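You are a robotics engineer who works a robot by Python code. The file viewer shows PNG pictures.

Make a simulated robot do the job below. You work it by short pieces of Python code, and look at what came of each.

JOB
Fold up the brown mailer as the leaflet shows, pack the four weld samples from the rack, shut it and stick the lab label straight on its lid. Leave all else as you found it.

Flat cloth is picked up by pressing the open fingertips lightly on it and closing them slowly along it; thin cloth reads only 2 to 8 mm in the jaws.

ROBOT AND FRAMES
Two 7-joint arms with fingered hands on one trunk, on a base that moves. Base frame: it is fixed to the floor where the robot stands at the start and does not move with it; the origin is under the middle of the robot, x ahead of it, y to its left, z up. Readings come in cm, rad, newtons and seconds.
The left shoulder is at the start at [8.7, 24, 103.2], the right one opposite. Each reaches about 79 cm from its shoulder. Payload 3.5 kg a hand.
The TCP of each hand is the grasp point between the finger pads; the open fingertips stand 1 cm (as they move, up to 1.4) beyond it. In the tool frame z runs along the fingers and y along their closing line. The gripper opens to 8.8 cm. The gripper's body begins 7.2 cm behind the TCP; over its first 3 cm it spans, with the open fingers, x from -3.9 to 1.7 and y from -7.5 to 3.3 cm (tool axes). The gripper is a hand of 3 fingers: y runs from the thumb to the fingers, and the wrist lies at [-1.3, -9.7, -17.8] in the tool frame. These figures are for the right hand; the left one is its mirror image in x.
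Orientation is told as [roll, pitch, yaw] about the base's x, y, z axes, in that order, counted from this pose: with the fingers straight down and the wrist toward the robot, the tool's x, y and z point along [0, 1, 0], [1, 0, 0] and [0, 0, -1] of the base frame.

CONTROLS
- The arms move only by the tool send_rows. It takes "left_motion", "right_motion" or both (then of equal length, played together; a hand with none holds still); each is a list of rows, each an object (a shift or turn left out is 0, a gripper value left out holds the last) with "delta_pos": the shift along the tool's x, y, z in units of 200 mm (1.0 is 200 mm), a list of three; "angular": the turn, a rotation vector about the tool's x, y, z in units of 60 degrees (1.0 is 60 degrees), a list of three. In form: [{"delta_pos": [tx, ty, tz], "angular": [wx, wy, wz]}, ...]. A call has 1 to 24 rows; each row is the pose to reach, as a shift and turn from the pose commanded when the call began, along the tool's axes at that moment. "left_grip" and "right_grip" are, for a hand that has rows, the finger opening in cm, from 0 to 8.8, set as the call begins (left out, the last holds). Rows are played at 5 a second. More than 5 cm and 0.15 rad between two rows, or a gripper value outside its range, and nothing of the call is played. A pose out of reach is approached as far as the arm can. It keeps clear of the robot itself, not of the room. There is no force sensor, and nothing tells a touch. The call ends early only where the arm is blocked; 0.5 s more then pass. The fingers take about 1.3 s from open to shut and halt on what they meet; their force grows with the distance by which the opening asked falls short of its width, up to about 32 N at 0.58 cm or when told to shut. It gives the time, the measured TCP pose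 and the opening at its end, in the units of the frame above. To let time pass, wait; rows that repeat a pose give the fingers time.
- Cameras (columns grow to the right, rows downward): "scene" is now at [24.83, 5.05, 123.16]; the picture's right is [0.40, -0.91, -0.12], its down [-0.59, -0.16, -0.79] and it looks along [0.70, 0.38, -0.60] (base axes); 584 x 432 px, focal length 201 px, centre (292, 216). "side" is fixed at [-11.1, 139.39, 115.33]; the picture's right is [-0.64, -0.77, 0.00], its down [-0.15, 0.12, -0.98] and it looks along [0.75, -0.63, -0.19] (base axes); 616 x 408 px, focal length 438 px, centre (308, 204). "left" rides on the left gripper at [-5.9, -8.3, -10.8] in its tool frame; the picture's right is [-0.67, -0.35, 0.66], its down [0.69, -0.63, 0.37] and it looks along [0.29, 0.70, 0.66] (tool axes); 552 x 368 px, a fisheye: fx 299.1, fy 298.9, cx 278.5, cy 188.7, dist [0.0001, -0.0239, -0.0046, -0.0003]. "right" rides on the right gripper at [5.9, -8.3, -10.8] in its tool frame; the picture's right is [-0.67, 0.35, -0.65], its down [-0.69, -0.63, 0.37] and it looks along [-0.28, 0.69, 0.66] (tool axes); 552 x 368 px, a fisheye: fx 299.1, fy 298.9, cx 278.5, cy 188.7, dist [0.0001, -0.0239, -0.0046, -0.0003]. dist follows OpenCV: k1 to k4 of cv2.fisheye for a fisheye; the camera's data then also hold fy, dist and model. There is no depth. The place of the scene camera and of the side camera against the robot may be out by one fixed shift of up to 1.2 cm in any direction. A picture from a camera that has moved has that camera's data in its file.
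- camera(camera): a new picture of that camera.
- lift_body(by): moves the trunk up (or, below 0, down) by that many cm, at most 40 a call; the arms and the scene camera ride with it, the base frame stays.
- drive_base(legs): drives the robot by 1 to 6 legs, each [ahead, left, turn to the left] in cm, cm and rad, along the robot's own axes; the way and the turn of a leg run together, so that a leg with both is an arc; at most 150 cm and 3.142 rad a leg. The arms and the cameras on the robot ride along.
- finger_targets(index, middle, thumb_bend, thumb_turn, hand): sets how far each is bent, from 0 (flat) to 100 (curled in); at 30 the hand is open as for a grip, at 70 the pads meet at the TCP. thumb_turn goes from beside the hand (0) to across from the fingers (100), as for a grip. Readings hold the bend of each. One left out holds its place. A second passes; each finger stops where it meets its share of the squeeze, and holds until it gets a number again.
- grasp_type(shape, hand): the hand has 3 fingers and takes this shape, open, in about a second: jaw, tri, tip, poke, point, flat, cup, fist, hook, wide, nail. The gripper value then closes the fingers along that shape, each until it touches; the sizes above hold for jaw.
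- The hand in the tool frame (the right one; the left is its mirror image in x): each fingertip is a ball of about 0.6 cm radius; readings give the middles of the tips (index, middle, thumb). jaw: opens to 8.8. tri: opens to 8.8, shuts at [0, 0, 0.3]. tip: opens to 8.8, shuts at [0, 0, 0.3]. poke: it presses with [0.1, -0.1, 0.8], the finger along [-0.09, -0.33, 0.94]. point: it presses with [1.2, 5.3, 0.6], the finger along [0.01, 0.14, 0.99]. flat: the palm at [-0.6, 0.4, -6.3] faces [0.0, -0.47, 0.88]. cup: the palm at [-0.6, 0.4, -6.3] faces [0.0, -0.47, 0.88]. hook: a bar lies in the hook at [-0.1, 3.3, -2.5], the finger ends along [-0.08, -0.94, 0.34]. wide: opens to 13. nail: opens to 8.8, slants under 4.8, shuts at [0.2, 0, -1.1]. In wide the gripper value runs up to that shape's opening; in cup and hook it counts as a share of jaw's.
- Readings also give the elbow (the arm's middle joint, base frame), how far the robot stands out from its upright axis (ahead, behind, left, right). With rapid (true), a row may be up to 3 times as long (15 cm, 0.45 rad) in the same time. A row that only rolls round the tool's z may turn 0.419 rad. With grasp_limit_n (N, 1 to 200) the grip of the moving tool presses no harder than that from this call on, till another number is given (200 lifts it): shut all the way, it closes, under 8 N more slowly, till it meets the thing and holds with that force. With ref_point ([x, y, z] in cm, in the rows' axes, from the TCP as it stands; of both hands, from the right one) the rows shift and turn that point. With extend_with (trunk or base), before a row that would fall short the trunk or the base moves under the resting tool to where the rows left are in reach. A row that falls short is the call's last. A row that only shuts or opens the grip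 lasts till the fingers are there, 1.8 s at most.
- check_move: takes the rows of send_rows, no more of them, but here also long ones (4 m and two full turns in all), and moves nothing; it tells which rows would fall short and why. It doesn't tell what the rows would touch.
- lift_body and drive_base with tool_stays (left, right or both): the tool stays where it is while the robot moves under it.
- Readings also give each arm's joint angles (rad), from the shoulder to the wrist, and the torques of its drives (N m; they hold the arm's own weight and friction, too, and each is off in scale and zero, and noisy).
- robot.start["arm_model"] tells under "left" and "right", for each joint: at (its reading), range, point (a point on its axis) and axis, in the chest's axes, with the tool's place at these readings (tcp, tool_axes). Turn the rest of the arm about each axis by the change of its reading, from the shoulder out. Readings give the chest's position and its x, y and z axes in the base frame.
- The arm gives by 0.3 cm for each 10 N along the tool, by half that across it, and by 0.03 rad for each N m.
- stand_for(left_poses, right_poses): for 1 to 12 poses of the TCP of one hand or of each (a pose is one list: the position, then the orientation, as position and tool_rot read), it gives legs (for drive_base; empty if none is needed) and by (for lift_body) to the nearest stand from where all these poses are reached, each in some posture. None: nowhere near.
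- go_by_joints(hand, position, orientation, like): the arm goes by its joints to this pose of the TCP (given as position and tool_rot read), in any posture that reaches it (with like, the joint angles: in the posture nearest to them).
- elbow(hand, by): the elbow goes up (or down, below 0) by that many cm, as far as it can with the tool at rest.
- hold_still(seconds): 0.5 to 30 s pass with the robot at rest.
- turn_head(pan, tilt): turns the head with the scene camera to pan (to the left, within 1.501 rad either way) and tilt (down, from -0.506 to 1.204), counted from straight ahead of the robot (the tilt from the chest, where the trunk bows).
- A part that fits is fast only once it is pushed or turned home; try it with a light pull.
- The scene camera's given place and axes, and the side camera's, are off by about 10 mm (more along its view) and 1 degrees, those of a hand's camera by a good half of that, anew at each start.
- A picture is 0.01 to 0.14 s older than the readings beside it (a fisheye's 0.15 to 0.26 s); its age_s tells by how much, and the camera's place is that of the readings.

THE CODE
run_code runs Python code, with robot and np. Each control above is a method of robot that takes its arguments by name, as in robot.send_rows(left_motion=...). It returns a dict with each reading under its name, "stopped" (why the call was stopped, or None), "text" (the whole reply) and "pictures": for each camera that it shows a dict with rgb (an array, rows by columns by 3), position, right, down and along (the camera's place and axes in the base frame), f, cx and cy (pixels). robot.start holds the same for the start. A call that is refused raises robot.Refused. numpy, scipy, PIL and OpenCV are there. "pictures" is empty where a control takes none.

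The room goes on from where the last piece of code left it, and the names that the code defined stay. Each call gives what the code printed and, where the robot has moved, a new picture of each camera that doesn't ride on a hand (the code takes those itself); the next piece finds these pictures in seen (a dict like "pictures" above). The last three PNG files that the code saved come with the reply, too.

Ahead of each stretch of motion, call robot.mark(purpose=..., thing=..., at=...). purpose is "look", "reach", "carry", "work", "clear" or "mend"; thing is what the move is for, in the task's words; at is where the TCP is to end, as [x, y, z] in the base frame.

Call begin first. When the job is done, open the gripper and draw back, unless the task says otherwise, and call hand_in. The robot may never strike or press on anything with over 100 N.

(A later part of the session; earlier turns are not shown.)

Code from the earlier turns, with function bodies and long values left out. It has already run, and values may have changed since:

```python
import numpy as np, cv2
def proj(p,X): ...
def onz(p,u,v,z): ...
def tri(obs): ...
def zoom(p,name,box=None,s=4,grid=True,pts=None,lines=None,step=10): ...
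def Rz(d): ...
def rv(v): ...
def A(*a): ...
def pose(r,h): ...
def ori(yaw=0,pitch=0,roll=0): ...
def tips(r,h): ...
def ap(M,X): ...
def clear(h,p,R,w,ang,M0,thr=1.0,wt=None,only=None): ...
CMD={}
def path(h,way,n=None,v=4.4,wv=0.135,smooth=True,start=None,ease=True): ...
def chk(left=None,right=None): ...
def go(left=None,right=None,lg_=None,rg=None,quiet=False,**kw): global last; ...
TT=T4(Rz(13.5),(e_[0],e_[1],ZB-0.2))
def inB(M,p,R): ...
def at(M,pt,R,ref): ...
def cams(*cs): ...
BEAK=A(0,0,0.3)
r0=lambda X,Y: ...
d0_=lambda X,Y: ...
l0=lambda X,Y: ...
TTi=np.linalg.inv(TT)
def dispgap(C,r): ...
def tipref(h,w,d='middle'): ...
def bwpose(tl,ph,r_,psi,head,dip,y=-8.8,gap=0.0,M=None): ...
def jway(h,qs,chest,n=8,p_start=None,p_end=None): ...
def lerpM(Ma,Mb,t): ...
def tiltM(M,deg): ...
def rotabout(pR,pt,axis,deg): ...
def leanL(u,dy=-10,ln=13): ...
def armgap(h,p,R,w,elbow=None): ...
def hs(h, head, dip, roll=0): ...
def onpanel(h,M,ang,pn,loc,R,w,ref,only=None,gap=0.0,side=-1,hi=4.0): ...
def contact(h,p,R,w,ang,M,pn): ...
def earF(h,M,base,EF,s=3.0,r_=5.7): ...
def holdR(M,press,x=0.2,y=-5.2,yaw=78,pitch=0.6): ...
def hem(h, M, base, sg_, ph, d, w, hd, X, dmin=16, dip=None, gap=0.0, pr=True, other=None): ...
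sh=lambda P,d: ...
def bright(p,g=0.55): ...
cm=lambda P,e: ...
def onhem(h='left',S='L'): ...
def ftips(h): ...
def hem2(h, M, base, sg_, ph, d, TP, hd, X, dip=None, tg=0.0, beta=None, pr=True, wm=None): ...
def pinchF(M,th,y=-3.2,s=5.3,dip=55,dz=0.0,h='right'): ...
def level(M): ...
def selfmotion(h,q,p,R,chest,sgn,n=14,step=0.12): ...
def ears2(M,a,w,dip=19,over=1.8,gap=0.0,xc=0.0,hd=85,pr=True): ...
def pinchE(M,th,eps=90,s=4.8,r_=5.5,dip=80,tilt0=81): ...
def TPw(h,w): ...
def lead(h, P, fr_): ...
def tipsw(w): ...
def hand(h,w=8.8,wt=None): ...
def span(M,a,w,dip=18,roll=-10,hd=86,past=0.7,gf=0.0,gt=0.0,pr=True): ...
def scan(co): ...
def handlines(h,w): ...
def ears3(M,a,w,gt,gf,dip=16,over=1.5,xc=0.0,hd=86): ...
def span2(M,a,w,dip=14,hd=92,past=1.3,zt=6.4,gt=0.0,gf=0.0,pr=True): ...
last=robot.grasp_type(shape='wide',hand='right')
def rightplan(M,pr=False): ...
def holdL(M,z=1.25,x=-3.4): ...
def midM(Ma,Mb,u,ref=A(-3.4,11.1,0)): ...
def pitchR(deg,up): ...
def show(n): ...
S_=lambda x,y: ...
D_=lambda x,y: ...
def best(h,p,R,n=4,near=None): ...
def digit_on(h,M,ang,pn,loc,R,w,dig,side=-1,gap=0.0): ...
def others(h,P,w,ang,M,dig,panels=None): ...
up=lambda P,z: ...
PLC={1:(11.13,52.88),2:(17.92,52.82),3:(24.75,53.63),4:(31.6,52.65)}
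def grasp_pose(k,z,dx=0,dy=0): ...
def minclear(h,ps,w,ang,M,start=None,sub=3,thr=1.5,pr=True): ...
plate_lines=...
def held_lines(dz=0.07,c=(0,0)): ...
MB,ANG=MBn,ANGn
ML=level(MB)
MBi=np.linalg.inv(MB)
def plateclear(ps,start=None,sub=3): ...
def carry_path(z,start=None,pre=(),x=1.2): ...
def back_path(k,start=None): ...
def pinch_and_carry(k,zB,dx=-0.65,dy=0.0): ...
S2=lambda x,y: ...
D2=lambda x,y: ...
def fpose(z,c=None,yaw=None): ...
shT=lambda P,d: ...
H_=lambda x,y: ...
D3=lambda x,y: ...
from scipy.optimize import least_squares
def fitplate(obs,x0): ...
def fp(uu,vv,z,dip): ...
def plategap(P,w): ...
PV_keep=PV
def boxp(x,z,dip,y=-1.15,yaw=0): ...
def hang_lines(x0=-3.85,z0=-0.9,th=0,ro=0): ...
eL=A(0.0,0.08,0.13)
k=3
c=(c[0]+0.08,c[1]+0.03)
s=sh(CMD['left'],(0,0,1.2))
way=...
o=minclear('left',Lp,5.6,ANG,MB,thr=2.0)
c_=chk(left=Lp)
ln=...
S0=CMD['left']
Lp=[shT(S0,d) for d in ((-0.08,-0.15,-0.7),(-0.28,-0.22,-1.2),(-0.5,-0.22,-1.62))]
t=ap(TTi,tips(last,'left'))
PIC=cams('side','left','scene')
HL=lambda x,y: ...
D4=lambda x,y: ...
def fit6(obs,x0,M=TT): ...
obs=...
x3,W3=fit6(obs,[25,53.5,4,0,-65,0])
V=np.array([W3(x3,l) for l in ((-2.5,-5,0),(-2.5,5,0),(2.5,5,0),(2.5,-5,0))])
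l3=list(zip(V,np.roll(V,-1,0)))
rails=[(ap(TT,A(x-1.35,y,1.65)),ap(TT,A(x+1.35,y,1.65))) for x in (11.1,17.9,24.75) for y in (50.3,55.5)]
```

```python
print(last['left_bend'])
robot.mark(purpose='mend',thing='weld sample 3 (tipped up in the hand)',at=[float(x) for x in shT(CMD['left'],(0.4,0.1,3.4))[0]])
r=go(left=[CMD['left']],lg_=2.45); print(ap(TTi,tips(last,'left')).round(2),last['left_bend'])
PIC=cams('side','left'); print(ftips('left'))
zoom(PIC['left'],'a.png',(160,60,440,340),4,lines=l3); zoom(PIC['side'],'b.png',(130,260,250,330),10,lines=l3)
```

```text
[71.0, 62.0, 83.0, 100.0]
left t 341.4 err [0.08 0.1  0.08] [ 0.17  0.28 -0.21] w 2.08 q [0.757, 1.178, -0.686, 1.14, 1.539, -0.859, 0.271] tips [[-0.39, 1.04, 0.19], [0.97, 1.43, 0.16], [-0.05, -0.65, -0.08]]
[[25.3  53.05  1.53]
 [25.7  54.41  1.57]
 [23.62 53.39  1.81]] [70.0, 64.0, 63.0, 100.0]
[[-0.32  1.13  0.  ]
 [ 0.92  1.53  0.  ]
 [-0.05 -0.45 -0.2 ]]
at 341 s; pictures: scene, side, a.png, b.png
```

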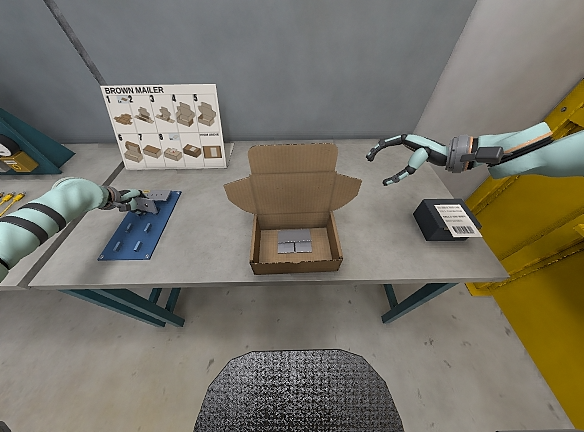

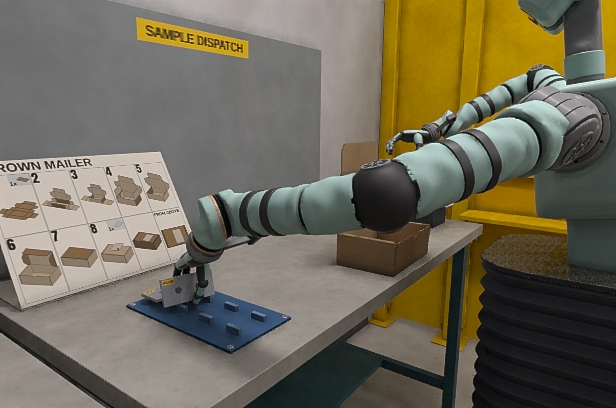

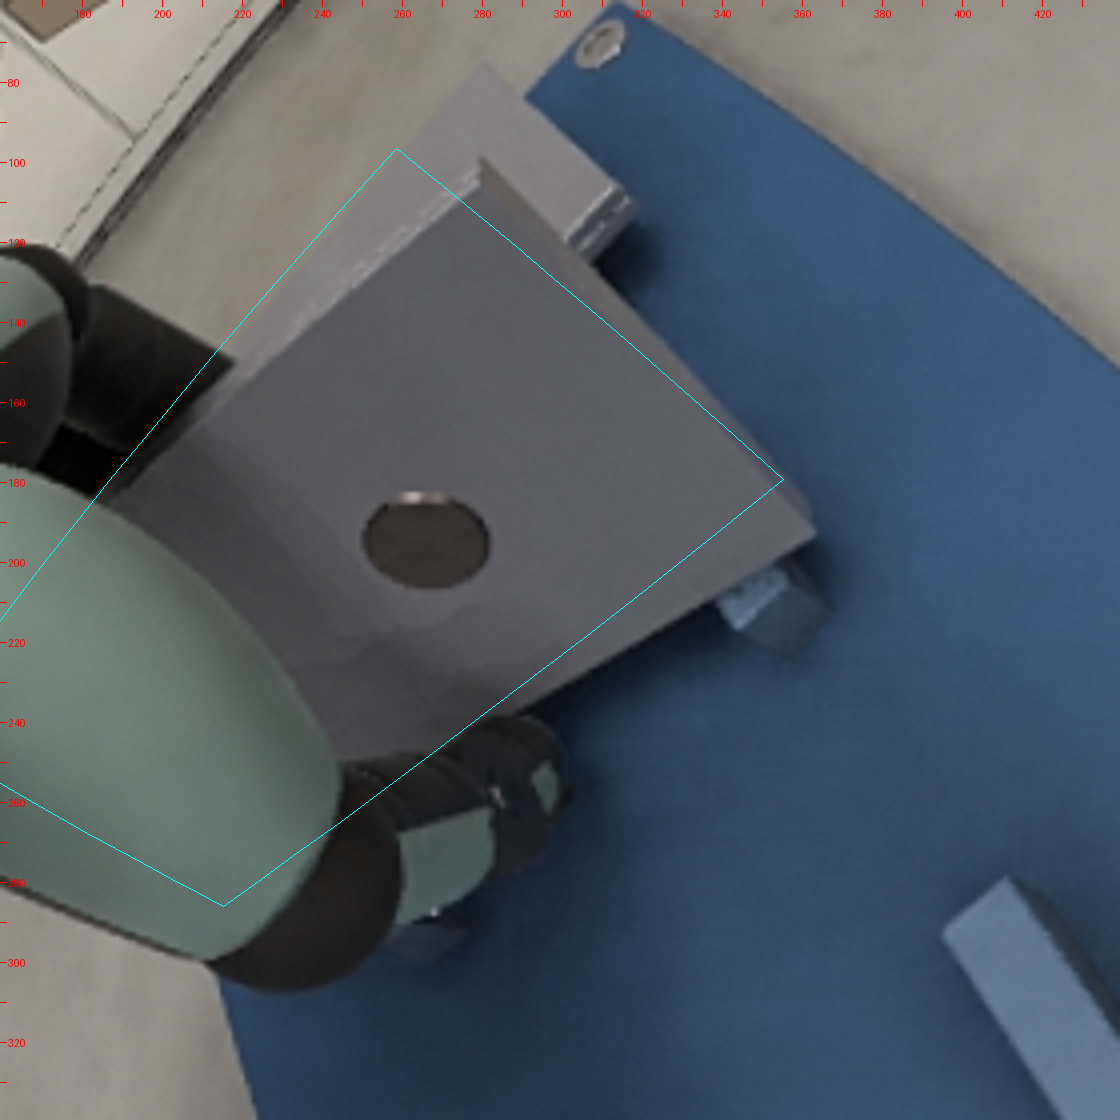

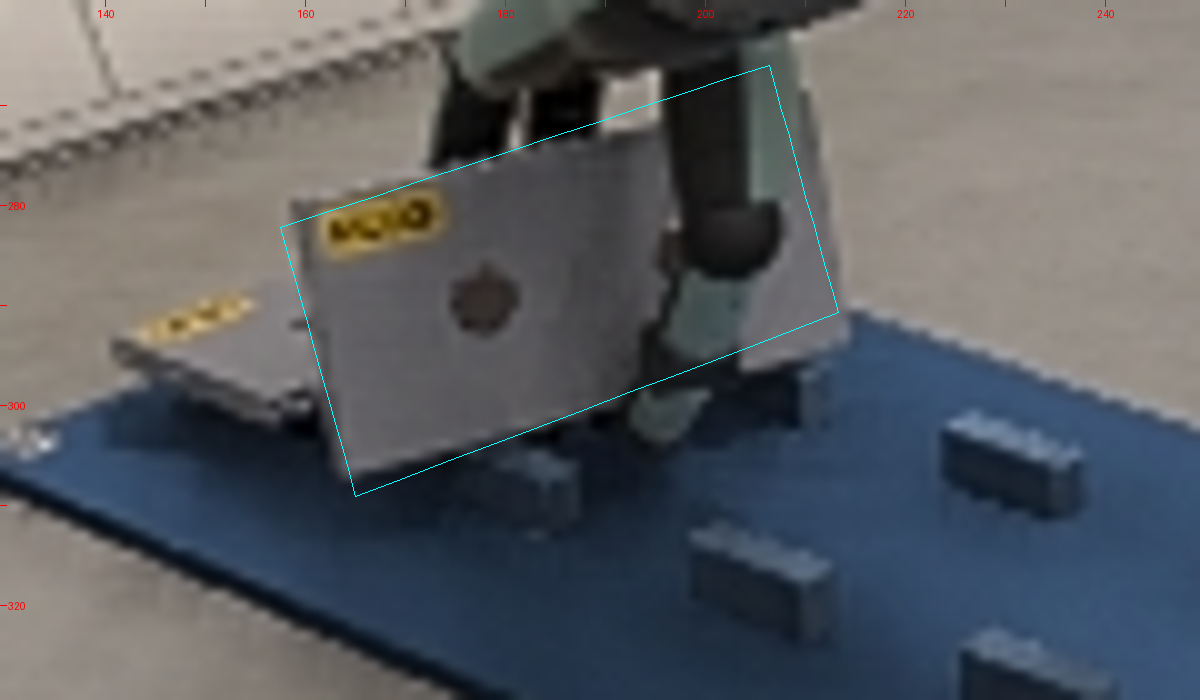

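```python
r=go(left=[shT(CMD['left'],(0.45,0,0.0))])
r=go(left=[CMD['left']],lg_=2.85); print(ap(TTi,tips(last,'left')).round(2),last['left_bend'])
PIC=cams('side','left'); print(ftips('left'))
zoom(PIC['left'],'a.png',(160,60,440,340),4,lines=l3); zoom(PIC['side'],'b.png',(130,260,250,330),10,lines=l3)
```

```text
left t 342.1 err [ 0.15 -0.04  0.01] [ 0.06  0.25 -0.21] w 2.0 q [0.773, 1.162, -0.688, 1.115, 1.543, -0.864, 0.258] tips [[-0.39, 1.04, 0.19], [0.97, 1.43, 0.16], [-0.11, -0.51, -0.05]]
left t 347.2 err [0.16 0.   0.04] [ 0.17  0.28 -0.21] w 2.45 q [0.773, 1.162, -0.686, 1.114, 1.545, -0.864, 0.257] tips [[-0.42, 1.3, 0.03], [0.88, 1.57, 0.04], [-0.08, -0.6, -0.22]]
[[26.06 52.91  1.65]
 [26.34 54.21  1.65]
 [24.16 53.25  1.91]] [68.0, 62.0, 61.0, 100.0]
[[-0.39  1.38 -0.1 ]
 [ 0.97  1.71  0.  ]
 [-0.04 -0.49 -0.3 ]]
at 347 s; pictures: scene, side, a.png, b.png
```

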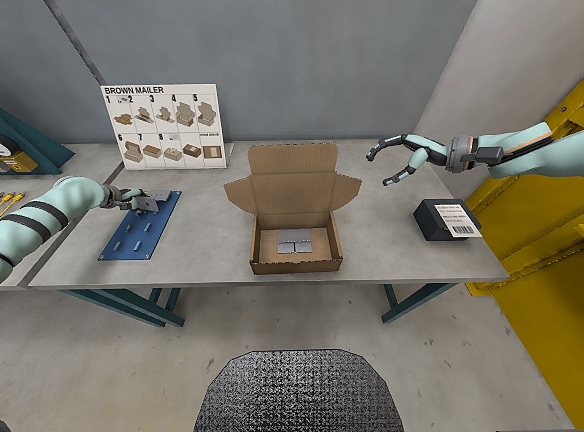

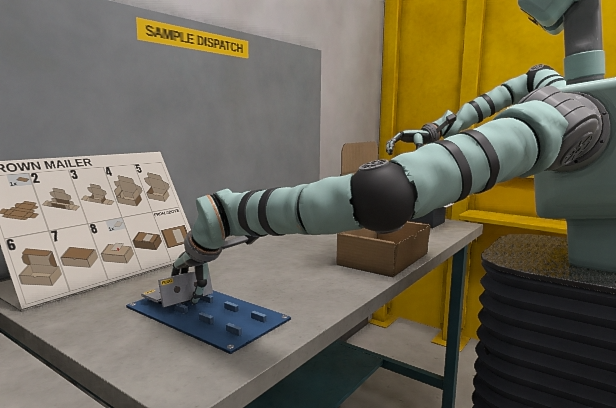

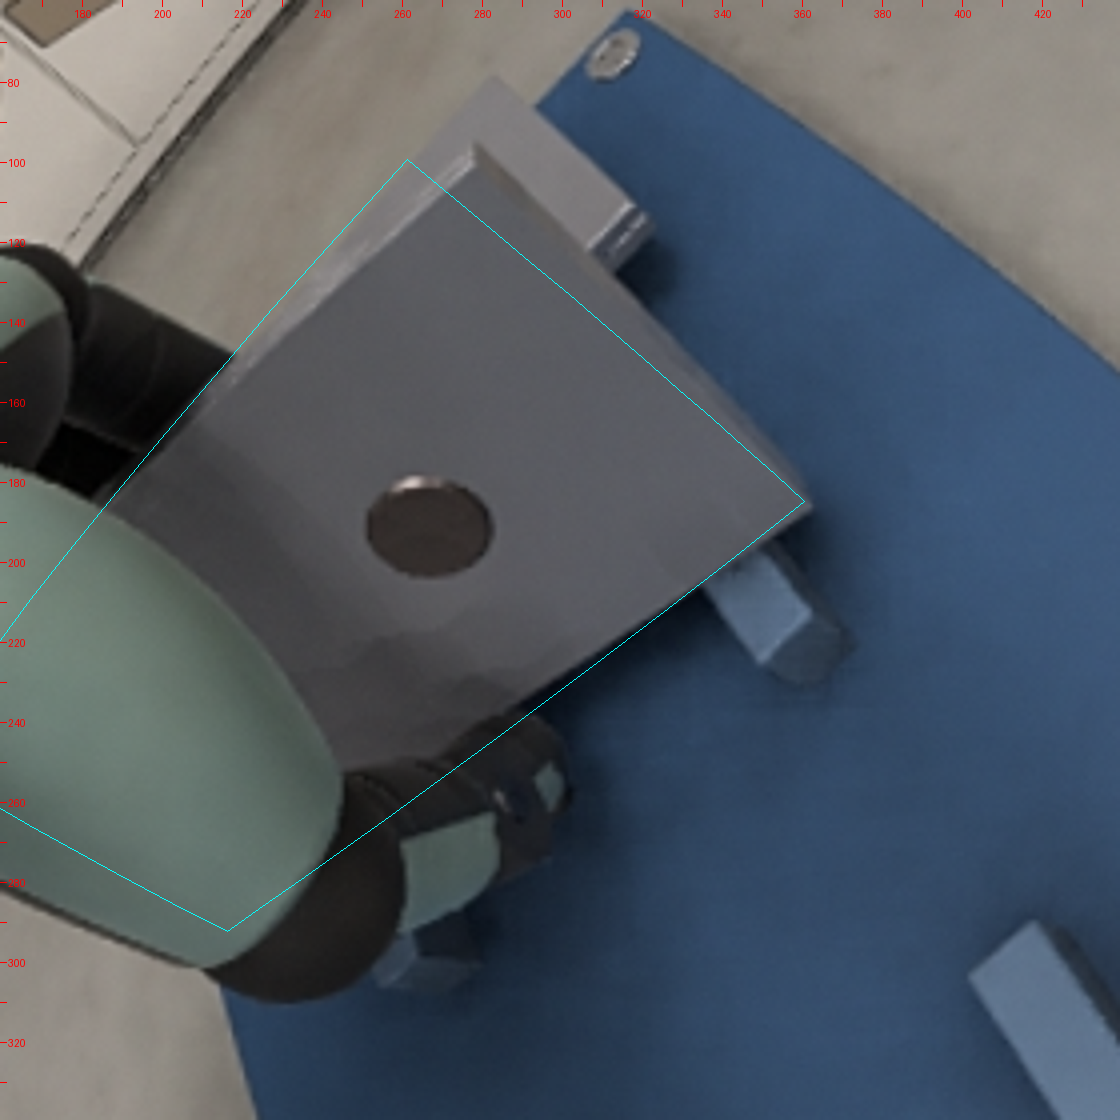

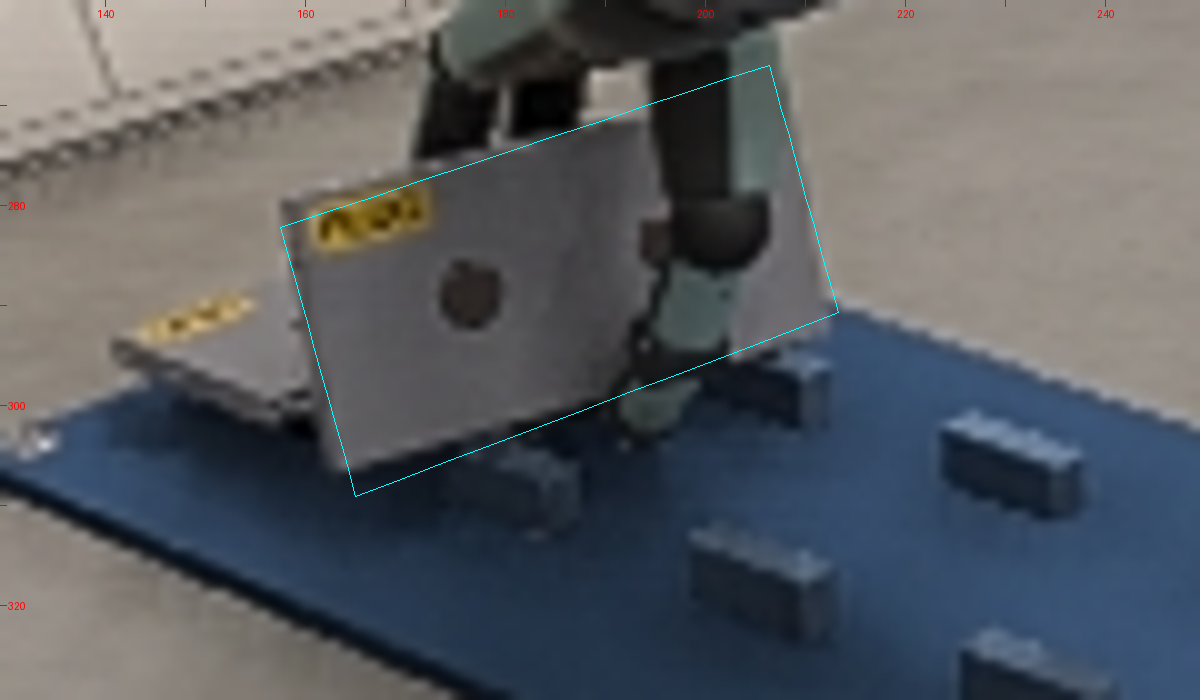

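```python
r=robot.finger_targets(index=60,middle=59,thumb_bend=57,hand='left'); last=r
print(r['clock'],r['left_bend'],r['left_fingertips'],r['left_gripper_width']); print(ap(TTi,tips(last,'left')).round(2))
PIC=cams('side','left'); print(ftips('left'))
zoom(PIC['left'],'a.png',(160,60,440,340),4,lines=l3); zoom(PIC['side'],'b.png',(130,260,250,330),10,lines=l3)
```

```text
348.1 [60.0, 59.0, 57.0, 100.0] [[-0.51, 1.73, 0.35], [0.88, 1.76, 0.33], [0.08, -2.17, 0.24]] 2.44
[[26.49 52.82  1.33]
 [26.53 54.21  1.36]
 [22.59 53.42  1.46]]
[[-0.48  1.77  0.2 ]
 [ 0.93  1.9   0.2 ]
 [ 0.14 -2.09  0.1 ]]
at 348 s; pictures: scene, side, a.png, b.png
```

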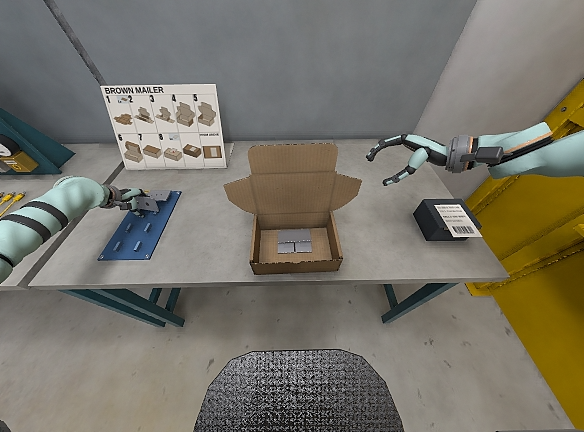

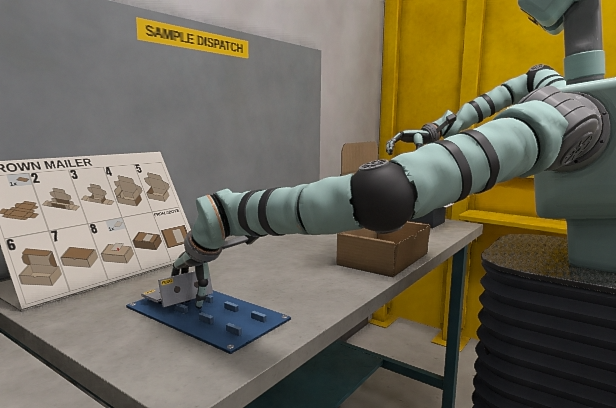

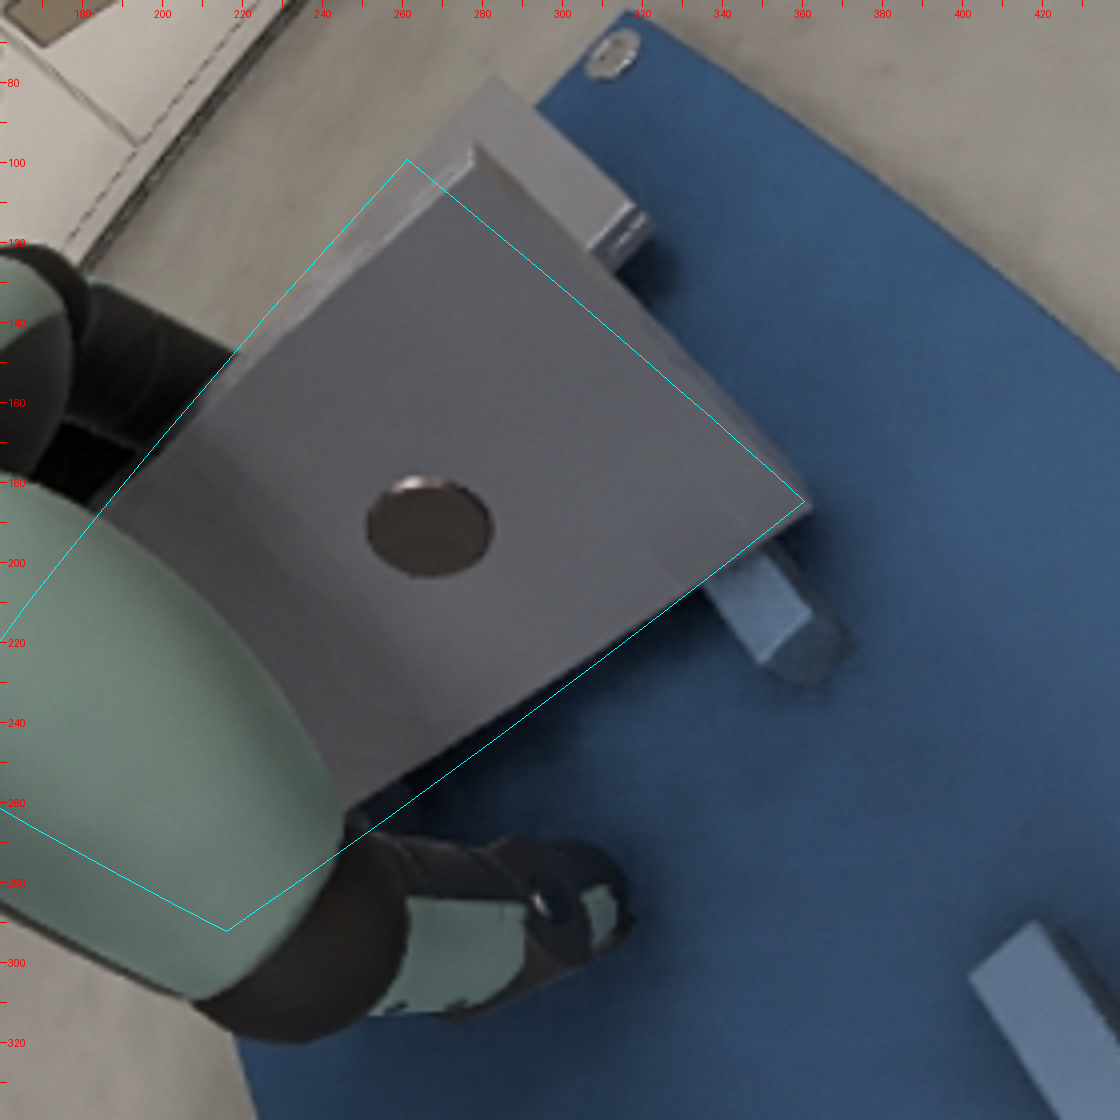

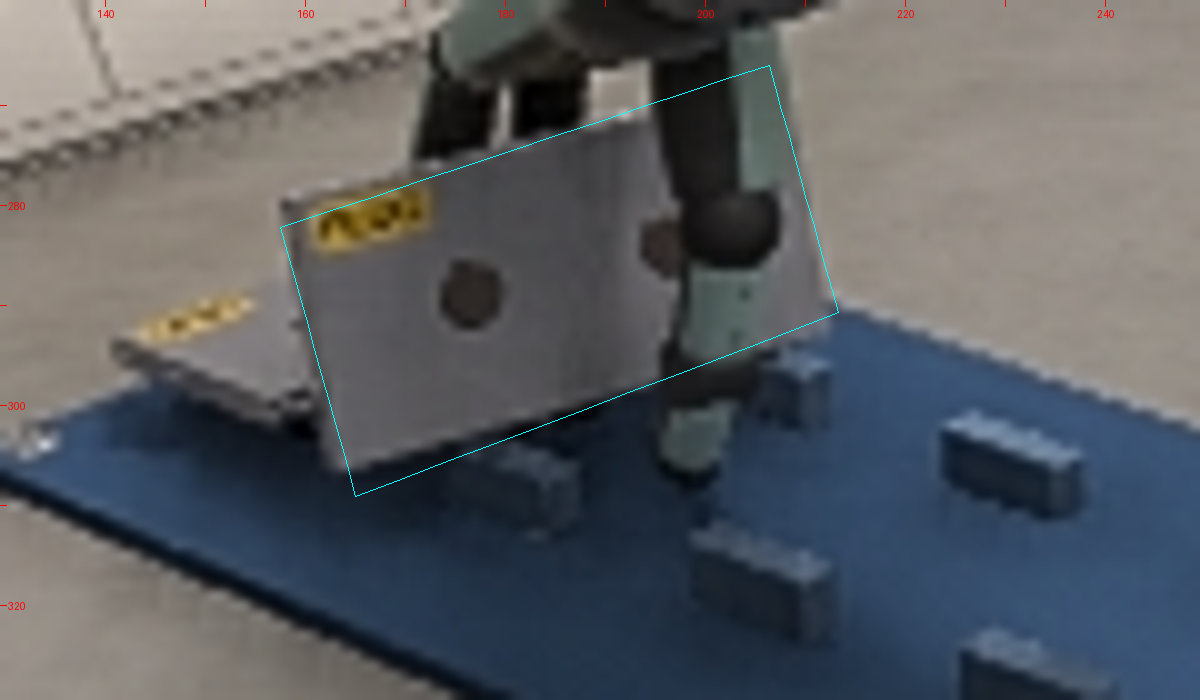

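```python
HL2=lambda x,y:(160+x/4-.5,60+y/4-.5); D5=lambda x,y:(130+x/10-.5,260+y/10-.5)
obs=[(PIC['left'],(2.5,-5,0),HL2(474,165)),(PIC['left'],(-2.5,-5,0),HL2(812,510)),(PIC['side'],(2.5,5,0),D5(298,208)),(PIC['side'],(-2.5,5,0),D5(340,470)),(PIC['side'],(-2.5,-5,0),D5(828,335))]
x3,W3=fit6(obs,x3)
for l in ((-2.5,-5,0),(-2.5,5,0),(2.5,5,0),(2.5,-5,0)): print(ap(TTi,W3(x3,l)).round(2))
for a,b in (((762,662),(808,372)),((812,612),(832,362))):
    X,e=tri([(PIC['left'],*HL2(*a)),(PIC['side'],*D5(*b))]); print('rail',ap(TTi,X).round(2),e)
print(ap(TTi,pose(last,'left')[0]))
zoom(PIC['left'],'a.png',(270,70,340,140),14,lines=plate_lines(4)+plate_lines(4,z=1.7))
```

```text
[ 25.53  53.6    4.32  -6.13 -73.98  -9.71] [-0.   0.   0.1 -0.1 -0.2 -0.8  0.1  0.6  0.1  0.2]
[23.94 48.85  1.84]
[25.79 58.68  2.  ]
[27.12 58.35  6.81]
[25.27 48.52  6.65]
rail [23.03 50.21  1.82] [0.01, 0.01]
rail [23.1  49.52  1.76] [0.0, 0.0]
[24.76 53.33  1.69]
at 348 s; pictures: a.png
```

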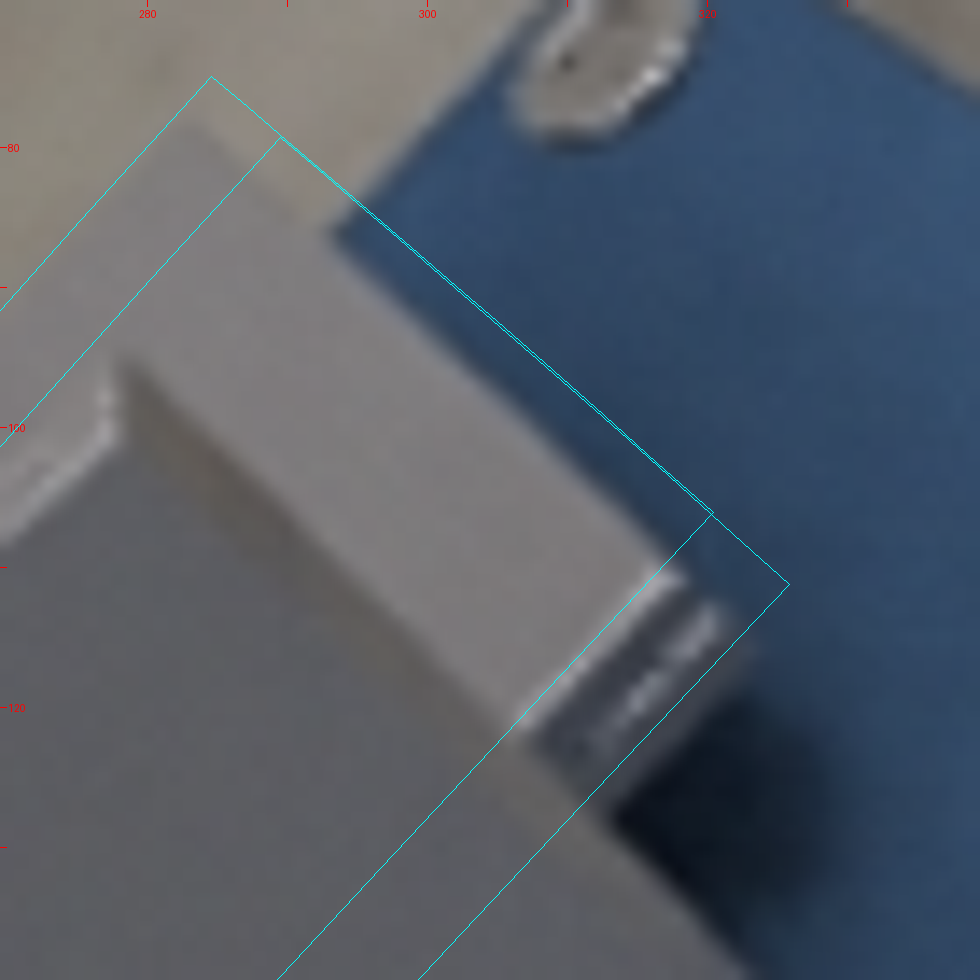

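```python
e_=A(0.12,0.0,0.0)
Lp=[cm(inB(TT,A(x,y,z),ori(yw)),e_) for x,y,z,yw in ((24.78,53.35,2.3,-2),(24.85,53.45,3.5,-5),(25.0,53.55,4.7,-8),(25.12,53.6,5.35,-9.5))]
r=go(left=Lp); print(ap(TTi,tips(last,'left')).round(2))
PIC=cams('side','left')
V=np.array([W3(x3,l) for l in ((-2.5,-5,0),(-2.5,5,0),(2.5,5,0),(2.5,-5,0))]); l3=list(zip(V,np.roll(V,-1,0)))
zoom(PIC['left'],'a.png',None,2.2,lines=l3); zoom(PIC['side'],'b.png',(130,245,250,330),10,lines=l3)
```

```text
left t 349.4 err [ 0.14 -0.13  0.14] [0.17 0.01 0.01] w 2.45 q [0.812, 1.183, -0.618, 1.068, 1.752, -0.986, -0.01] tips [[-0.51, 1.73, 0.35], [0.88, 1.76, 0.33], [0.08, -2.17, 0.24]]
[[26.73 52.69  5.14]
 [26.99 54.05  5.16]
 [22.98 53.91  5.25]]
at 349 s; pictures: scene, side, a.png, b.png
```

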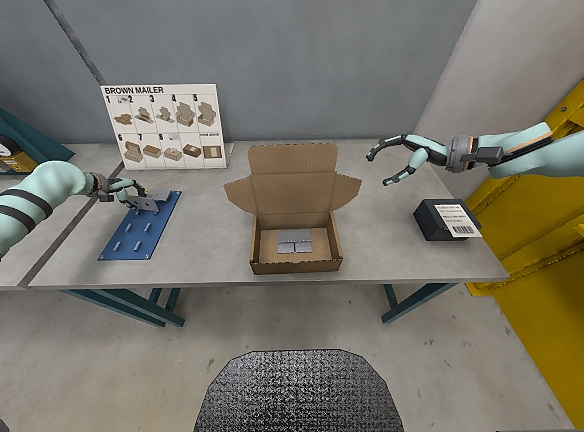

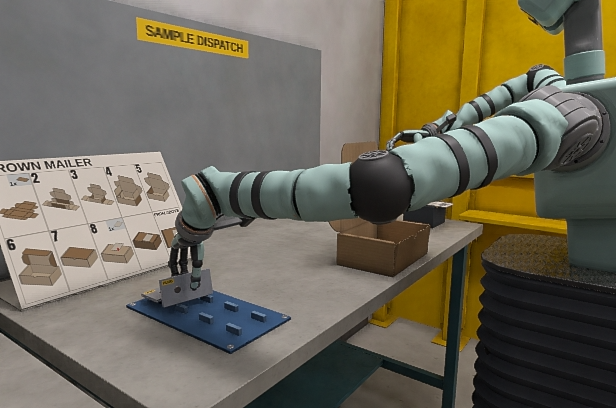

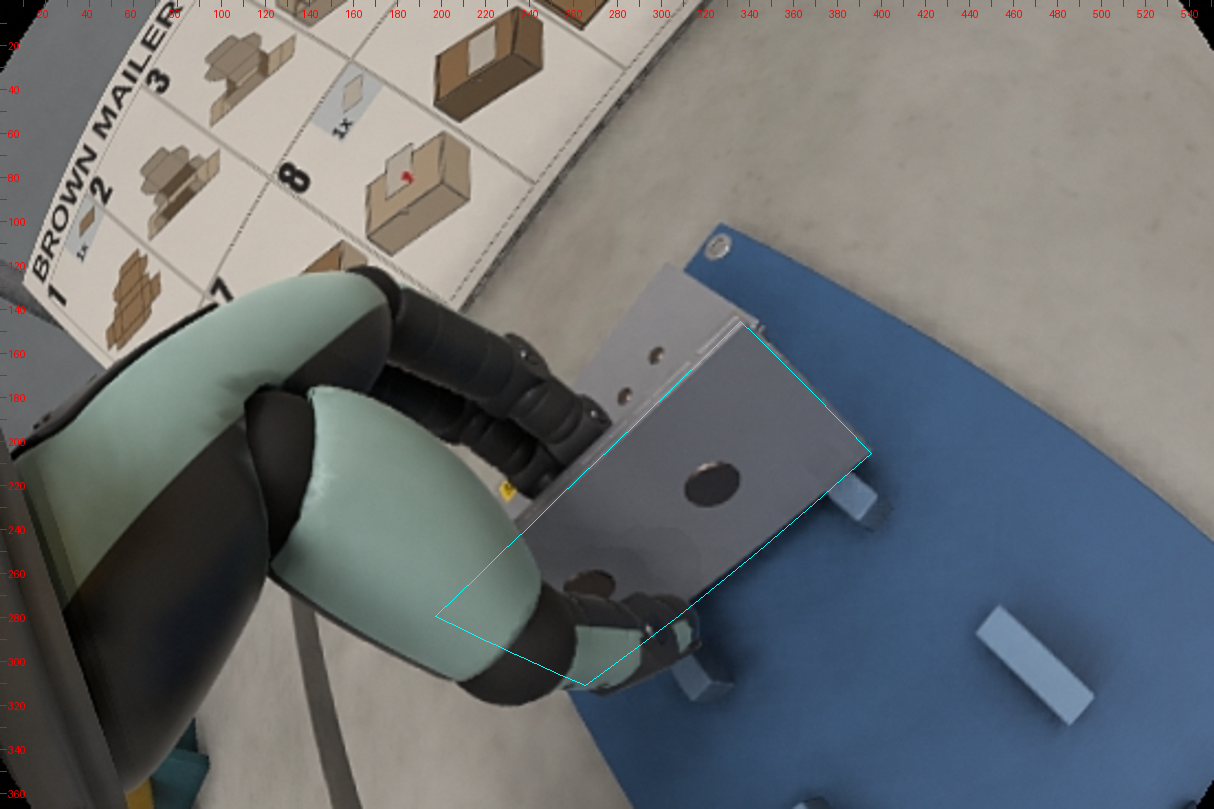

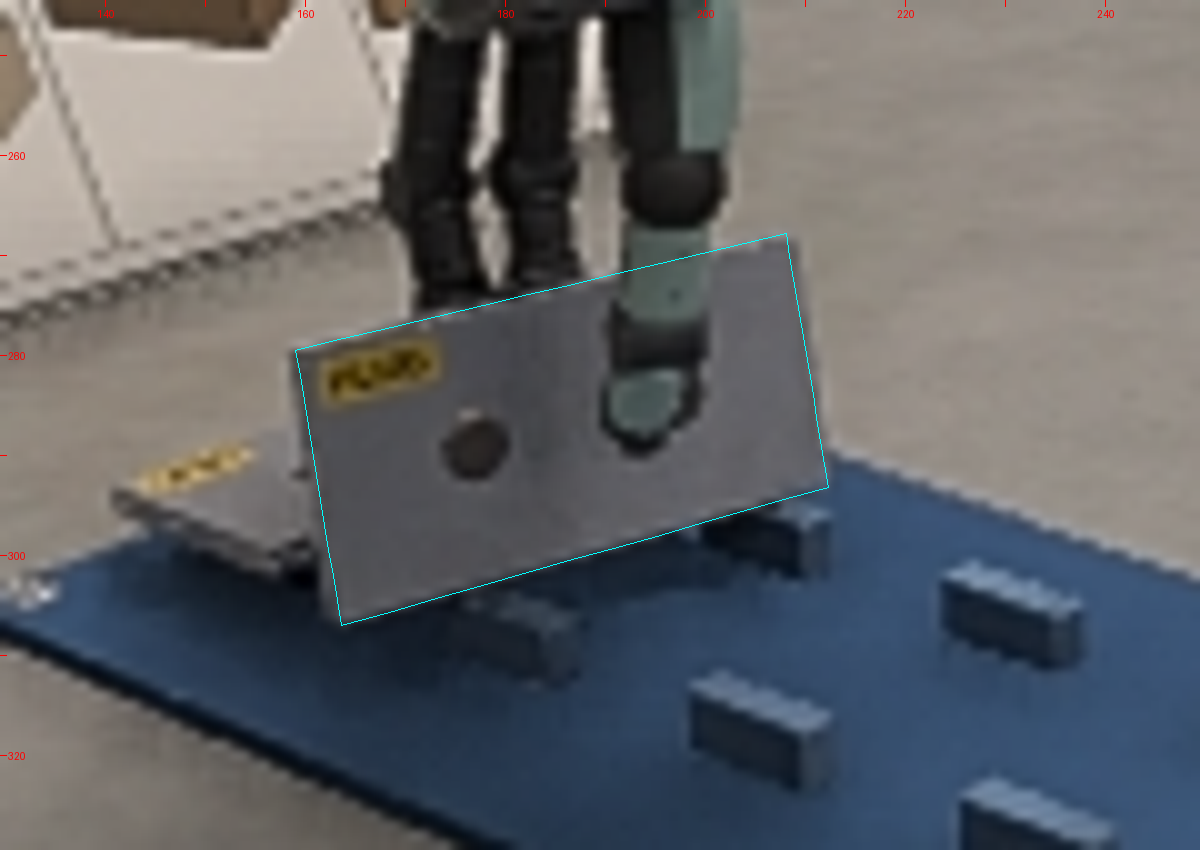

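```python
r=go(left=[CMD['left']],lg_=0.0,grasp_limit_n=28); print(ap(TTi,tips(last,'left')).round(2),last['left_bend'])
PIC=cams('side','left'); print(ftips('left'))
zoom(PIC['left'],'a.png',None,2.2,lines=hang_lines(-4.85,-1.3)); zoom(PIC['side'],'b.png',(130,245,250,330),10,lines=hang_lines(-4.85,-1.3))
```

```text
left t 351.2 err [ 0.17 -0.12  0.12] [ 0.05  0.06 -0.05] w 0.03 q [0.812, 1.182, -0.618, 1.066, 1.752, -0.986, -0.01] tips [[-0.45, 0.1, 0.28], [0.94, 0.33, 0.24], [0.13, -0.98, 0.26]]
[[25.16 53.02  5.19]
 [25.62 54.35  5.23]
 [24.19 53.77  5.21]] [70.0, 71.0, 67.0, 100.0]
[[-0.42  0.19  0.2 ]
 [ 1.07  0.39  0.2 ]
 [ 0.16 -0.88  0.1 ]]
at 351 s; pictures: scene, side, a.png, b.png
```

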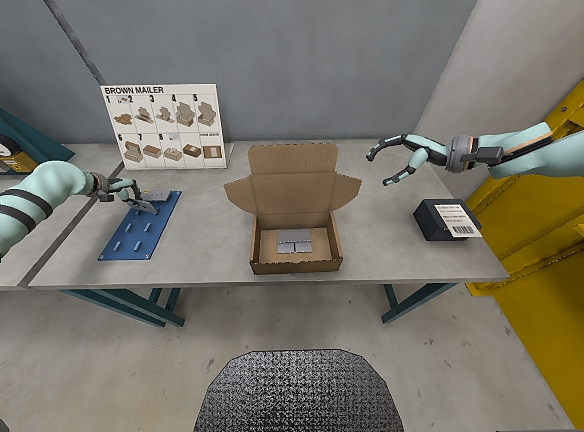

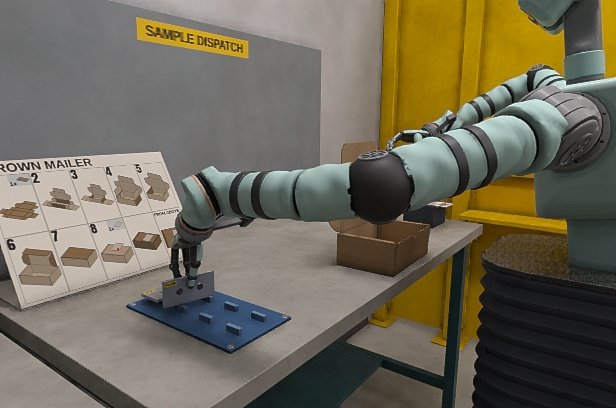

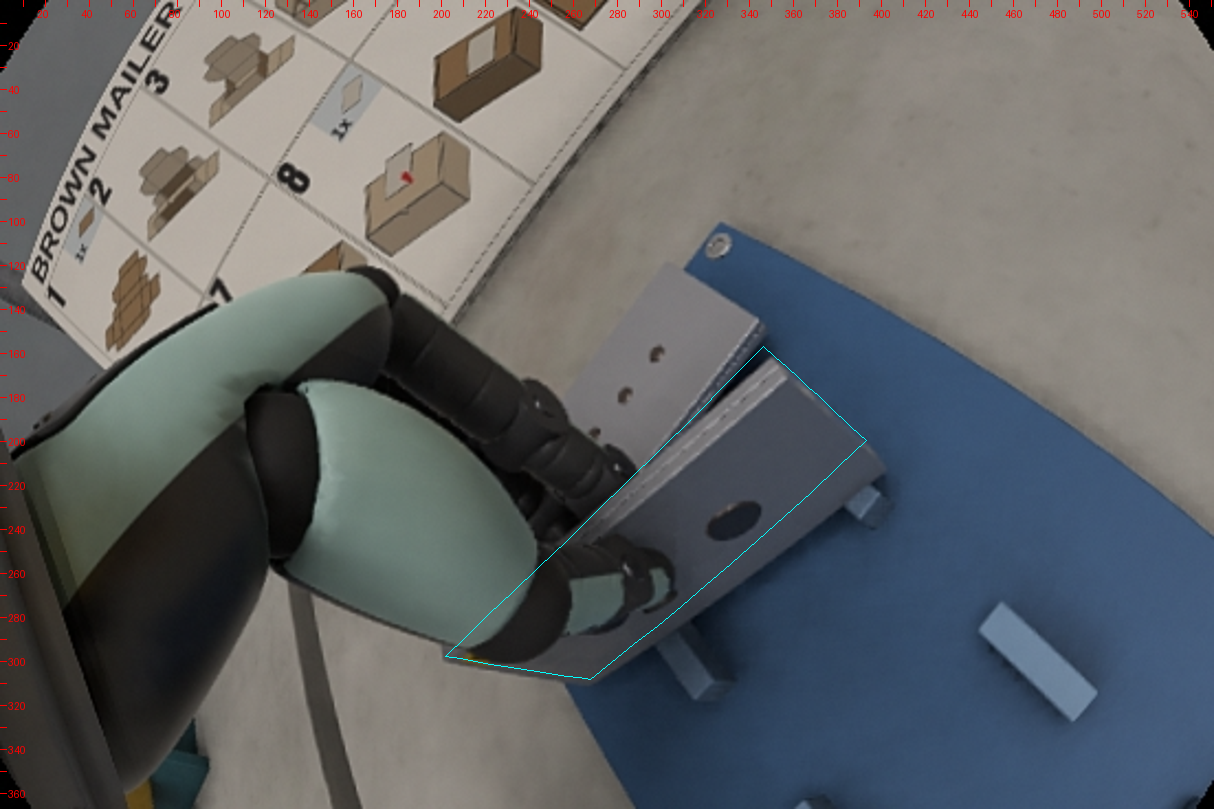

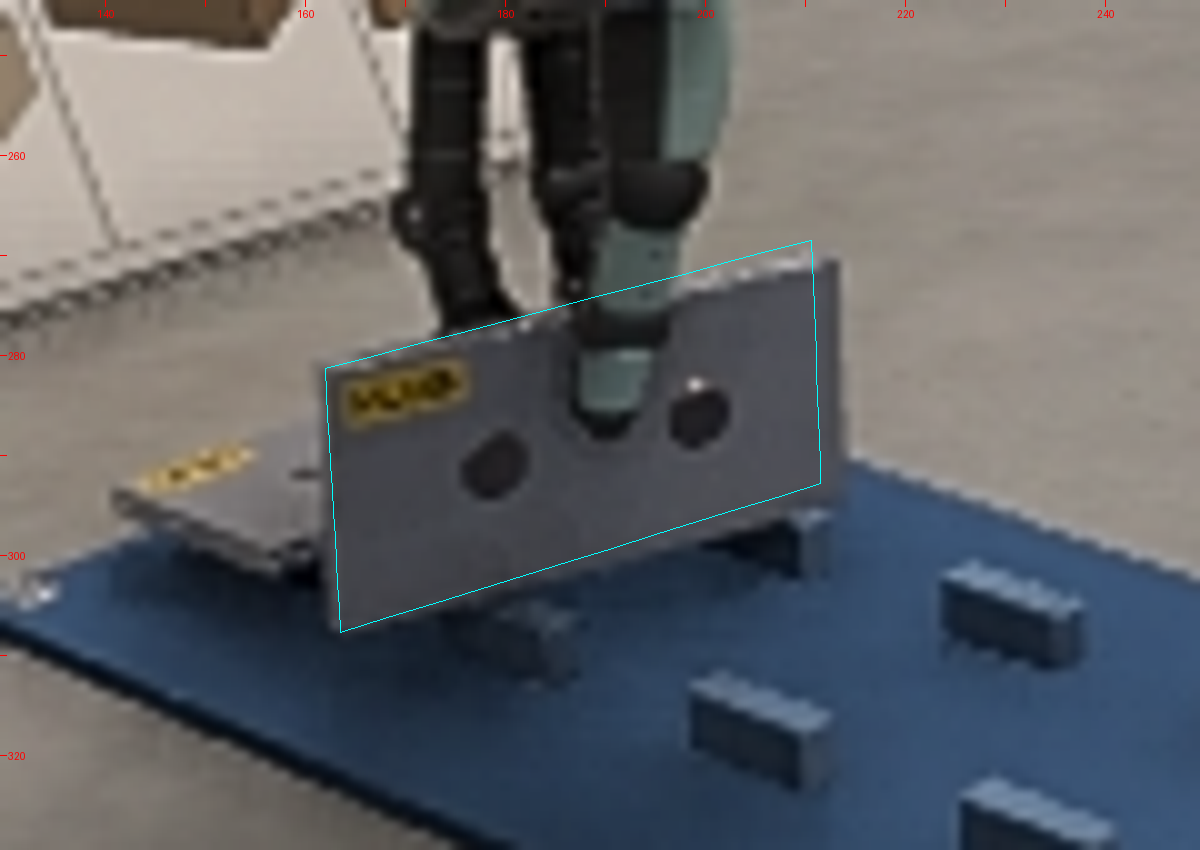

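```python
P_=cams('scene')['scene']; SB=lambda x,y:(230+x/8-.5,190+y/8-.5)
zoom(P_,'c.png',(230,190,360,290),8)
for q in ((384,420),(645,403)): print(ap(MBi,onz(P_,*SB(*q),80.05+1.3)).round(2))
PVh=np.array([(x,-0.3+0.12*x,z) for x in np.linspace(-4.9,5.1,6) for z in np.linspace(-1.3,3.75,4)])
dip=64; d=np.radians(dip); L_=3.45
xe=1.95-L_*np.cos(d)+0.3; ze=0.65+L_*np.sin(d)+0.2
def boxp2(x,z,dip,y=0,yaw=0): return at(ML,(x,y,z),ori(yaw,-(90-dip))@Rz(-7),BEAK)
P=boxp2(xe,ze,dip); print(xe,ze,clear('left',*P,0.3,ANG,MB,2.5),clear('left',*P,7,ANG,MB,2.5)); print(ap(MBi,P[0]+PVh[[3,23,0,20]]@P[1].T).round(2))
s=up(CMD['left'],1.0)
way=[inB(TT,A(22.5,49,9.5),ori(-7)),inB(TT,A(14,34,13.6),ori(-1)),at(TT,(10.3,20,14.4),ori(4,-4),BEAK),boxp2(0.6,14.0,80,y=5.5),boxp2(xe-0.1,10,70,y=0.5),boxp2(xe,ze+2,65)]
Lp=[s]+path('left',way,start=s,ease=False,v=4.0)+[boxp2(xe,ze+0.6,dip),P]
print(len(Lp)); o=minclear('left',Lp,0.3,ANG,MB,thr=2.5); PV=PVh; plateclear(Lp); PV=PV_keep
print('plate low z',[round(float(ap(TTi,p+PVh@R.T)[:,2].min()),1) for p,R in Lp]); c=chk(left=Lp)
```

```text
[2.   4.91 1.2 ]
[ 2.24 -4.88  1.2 ]
0.7376195435776827 3.9508394597321264 {'front': (1.71, 'ring')} {'base': (1.58, 'thumb'), 'front': (1.71, 'ring'), 'table': (1.78, 'thumb')}
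[[ 1.99 -4.97  0.73]
 [ 1.97  5.1   0.71]
 [-0.22 -4.97  5.26]
 [-0.24  5.1   5.25]]
19
left 0.3 {'front': (1.71, 'ring', 18)}
plate {'sL': (2.49, 14), 'bL': (2.2, 14), 'iL': (2.2, 14), 'base': (0.61, 18)}
plate low z [2.6, 4.7, 6.2, 7.4, 8.3, 9.1, 9.7, 10.1, 10.5, 10.8, 10.9, 10.9, 10.8, 10.7, 9.4, 6.4, 2.8, 1.4, 0.8]
every row is in reach
left fingertips at the last pose, as now bent (base frame): [[59.4, 52.3, 84.3], [59.1, 53.8, 84.3], [58.3, 52.5, 83.8]]
at 351 s; pictures: scene, side, c.png
```

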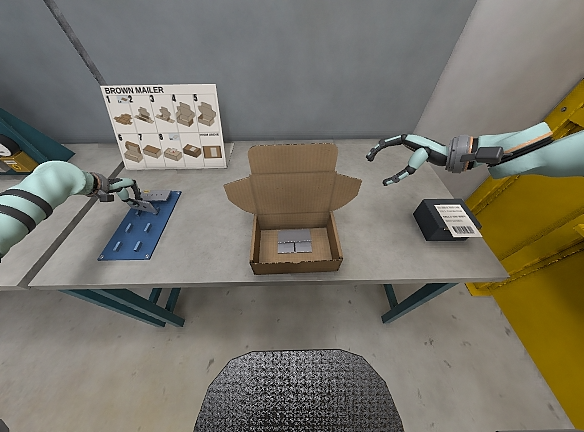

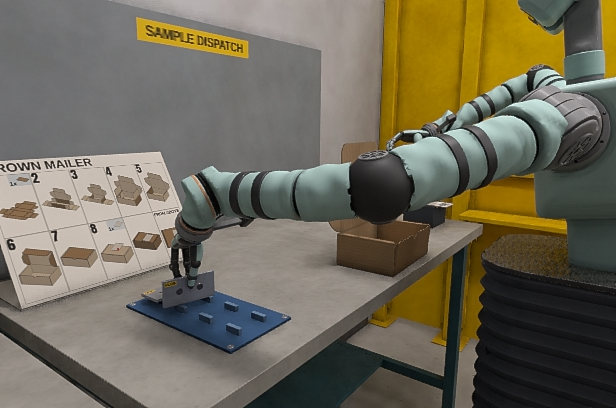

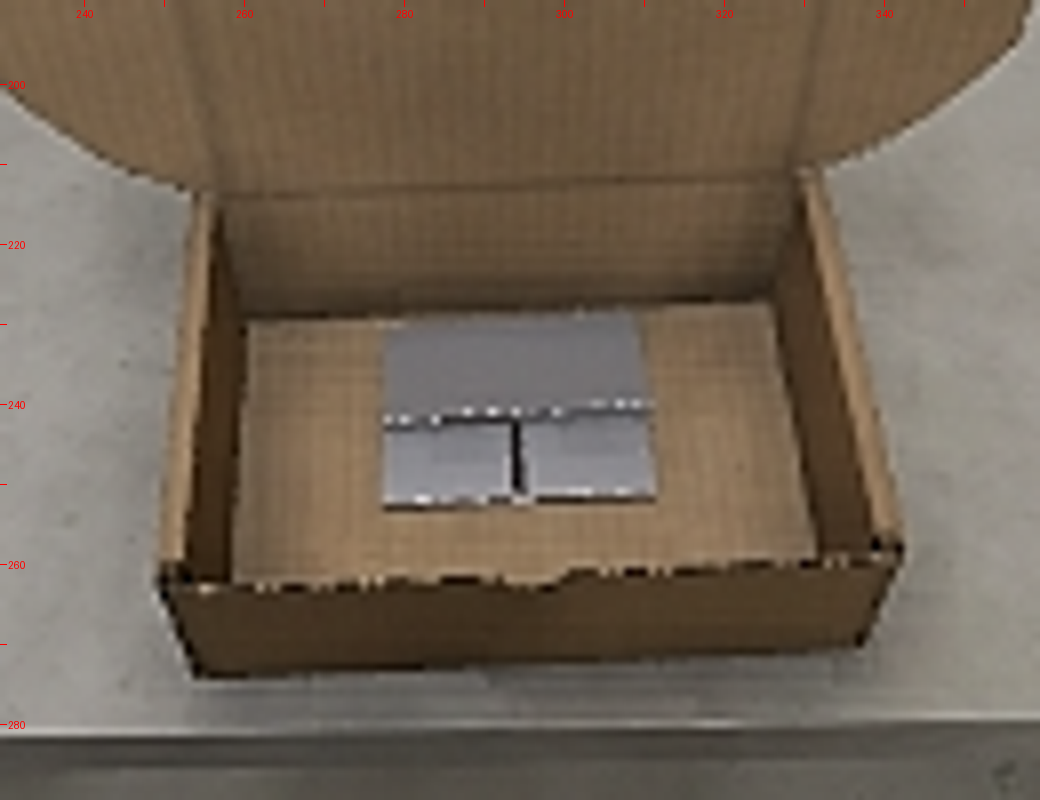

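```python
xe-=0.45; P=boxp2(xe,ze-0.1,dip)
way=[inB(TT,A(22.5,49,9.5),ori(-7)),inB(TT,A(14,34,13.6),ori(-1)),at(TT,(10.3,20,14.4),ori(4,-4),BEAK),boxp2(0.5,14.0,80,y=5.5),boxp2(xe,10,70,y=0.5),boxp2(xe,ze+2,65)]
Lp=[s]+path('left',way,start=s,ease=False,v=4.0)+[boxp2(xe,ze+0.6,dip),P]
o=minclear('left',Lp,0.3,ANG,MB,thr=2.5); c=chk(left=Lp)
if 'every row' in c['text']:
    robot.mark(purpose='carry',thing='weld sample 3',at=[float(x) for x in P[0]])
    r=go(left=Lp)
    PIC=cams('side','left','scene')
    zoom(PIC['left'],'a.png',None,2,lines=hang_lines(-4.85,-1.3)); zoom(PIC['scene'],'b.png',(230,190,360,310),8,lines=hang_lines(-4.85,-1.3))
```

```text
left 0.3 {'front': (1.58, 'thumb', 18)}
every row is in reach
left fingertips at the last pose, as now bent (base frame): [[59.0, 52.2, 84.2], [58.6, 53.7, 84.2], [57.8, 52.4, 83.7]]
left t 355.4 err [-0.05 -0.12  0.49] [ 0.1  -0.32  0.06] w 0.03 q [1.108, 0.386, -1.445, 1.976, 0.789, -2.389, 2.707] tips [[-0.45, 0.1, 0.28], [0.94, 0.33, 0.24], [0.13, -0.98, 0.26]]
at 355 s; pictures: scene, side, a.png, b.png
```

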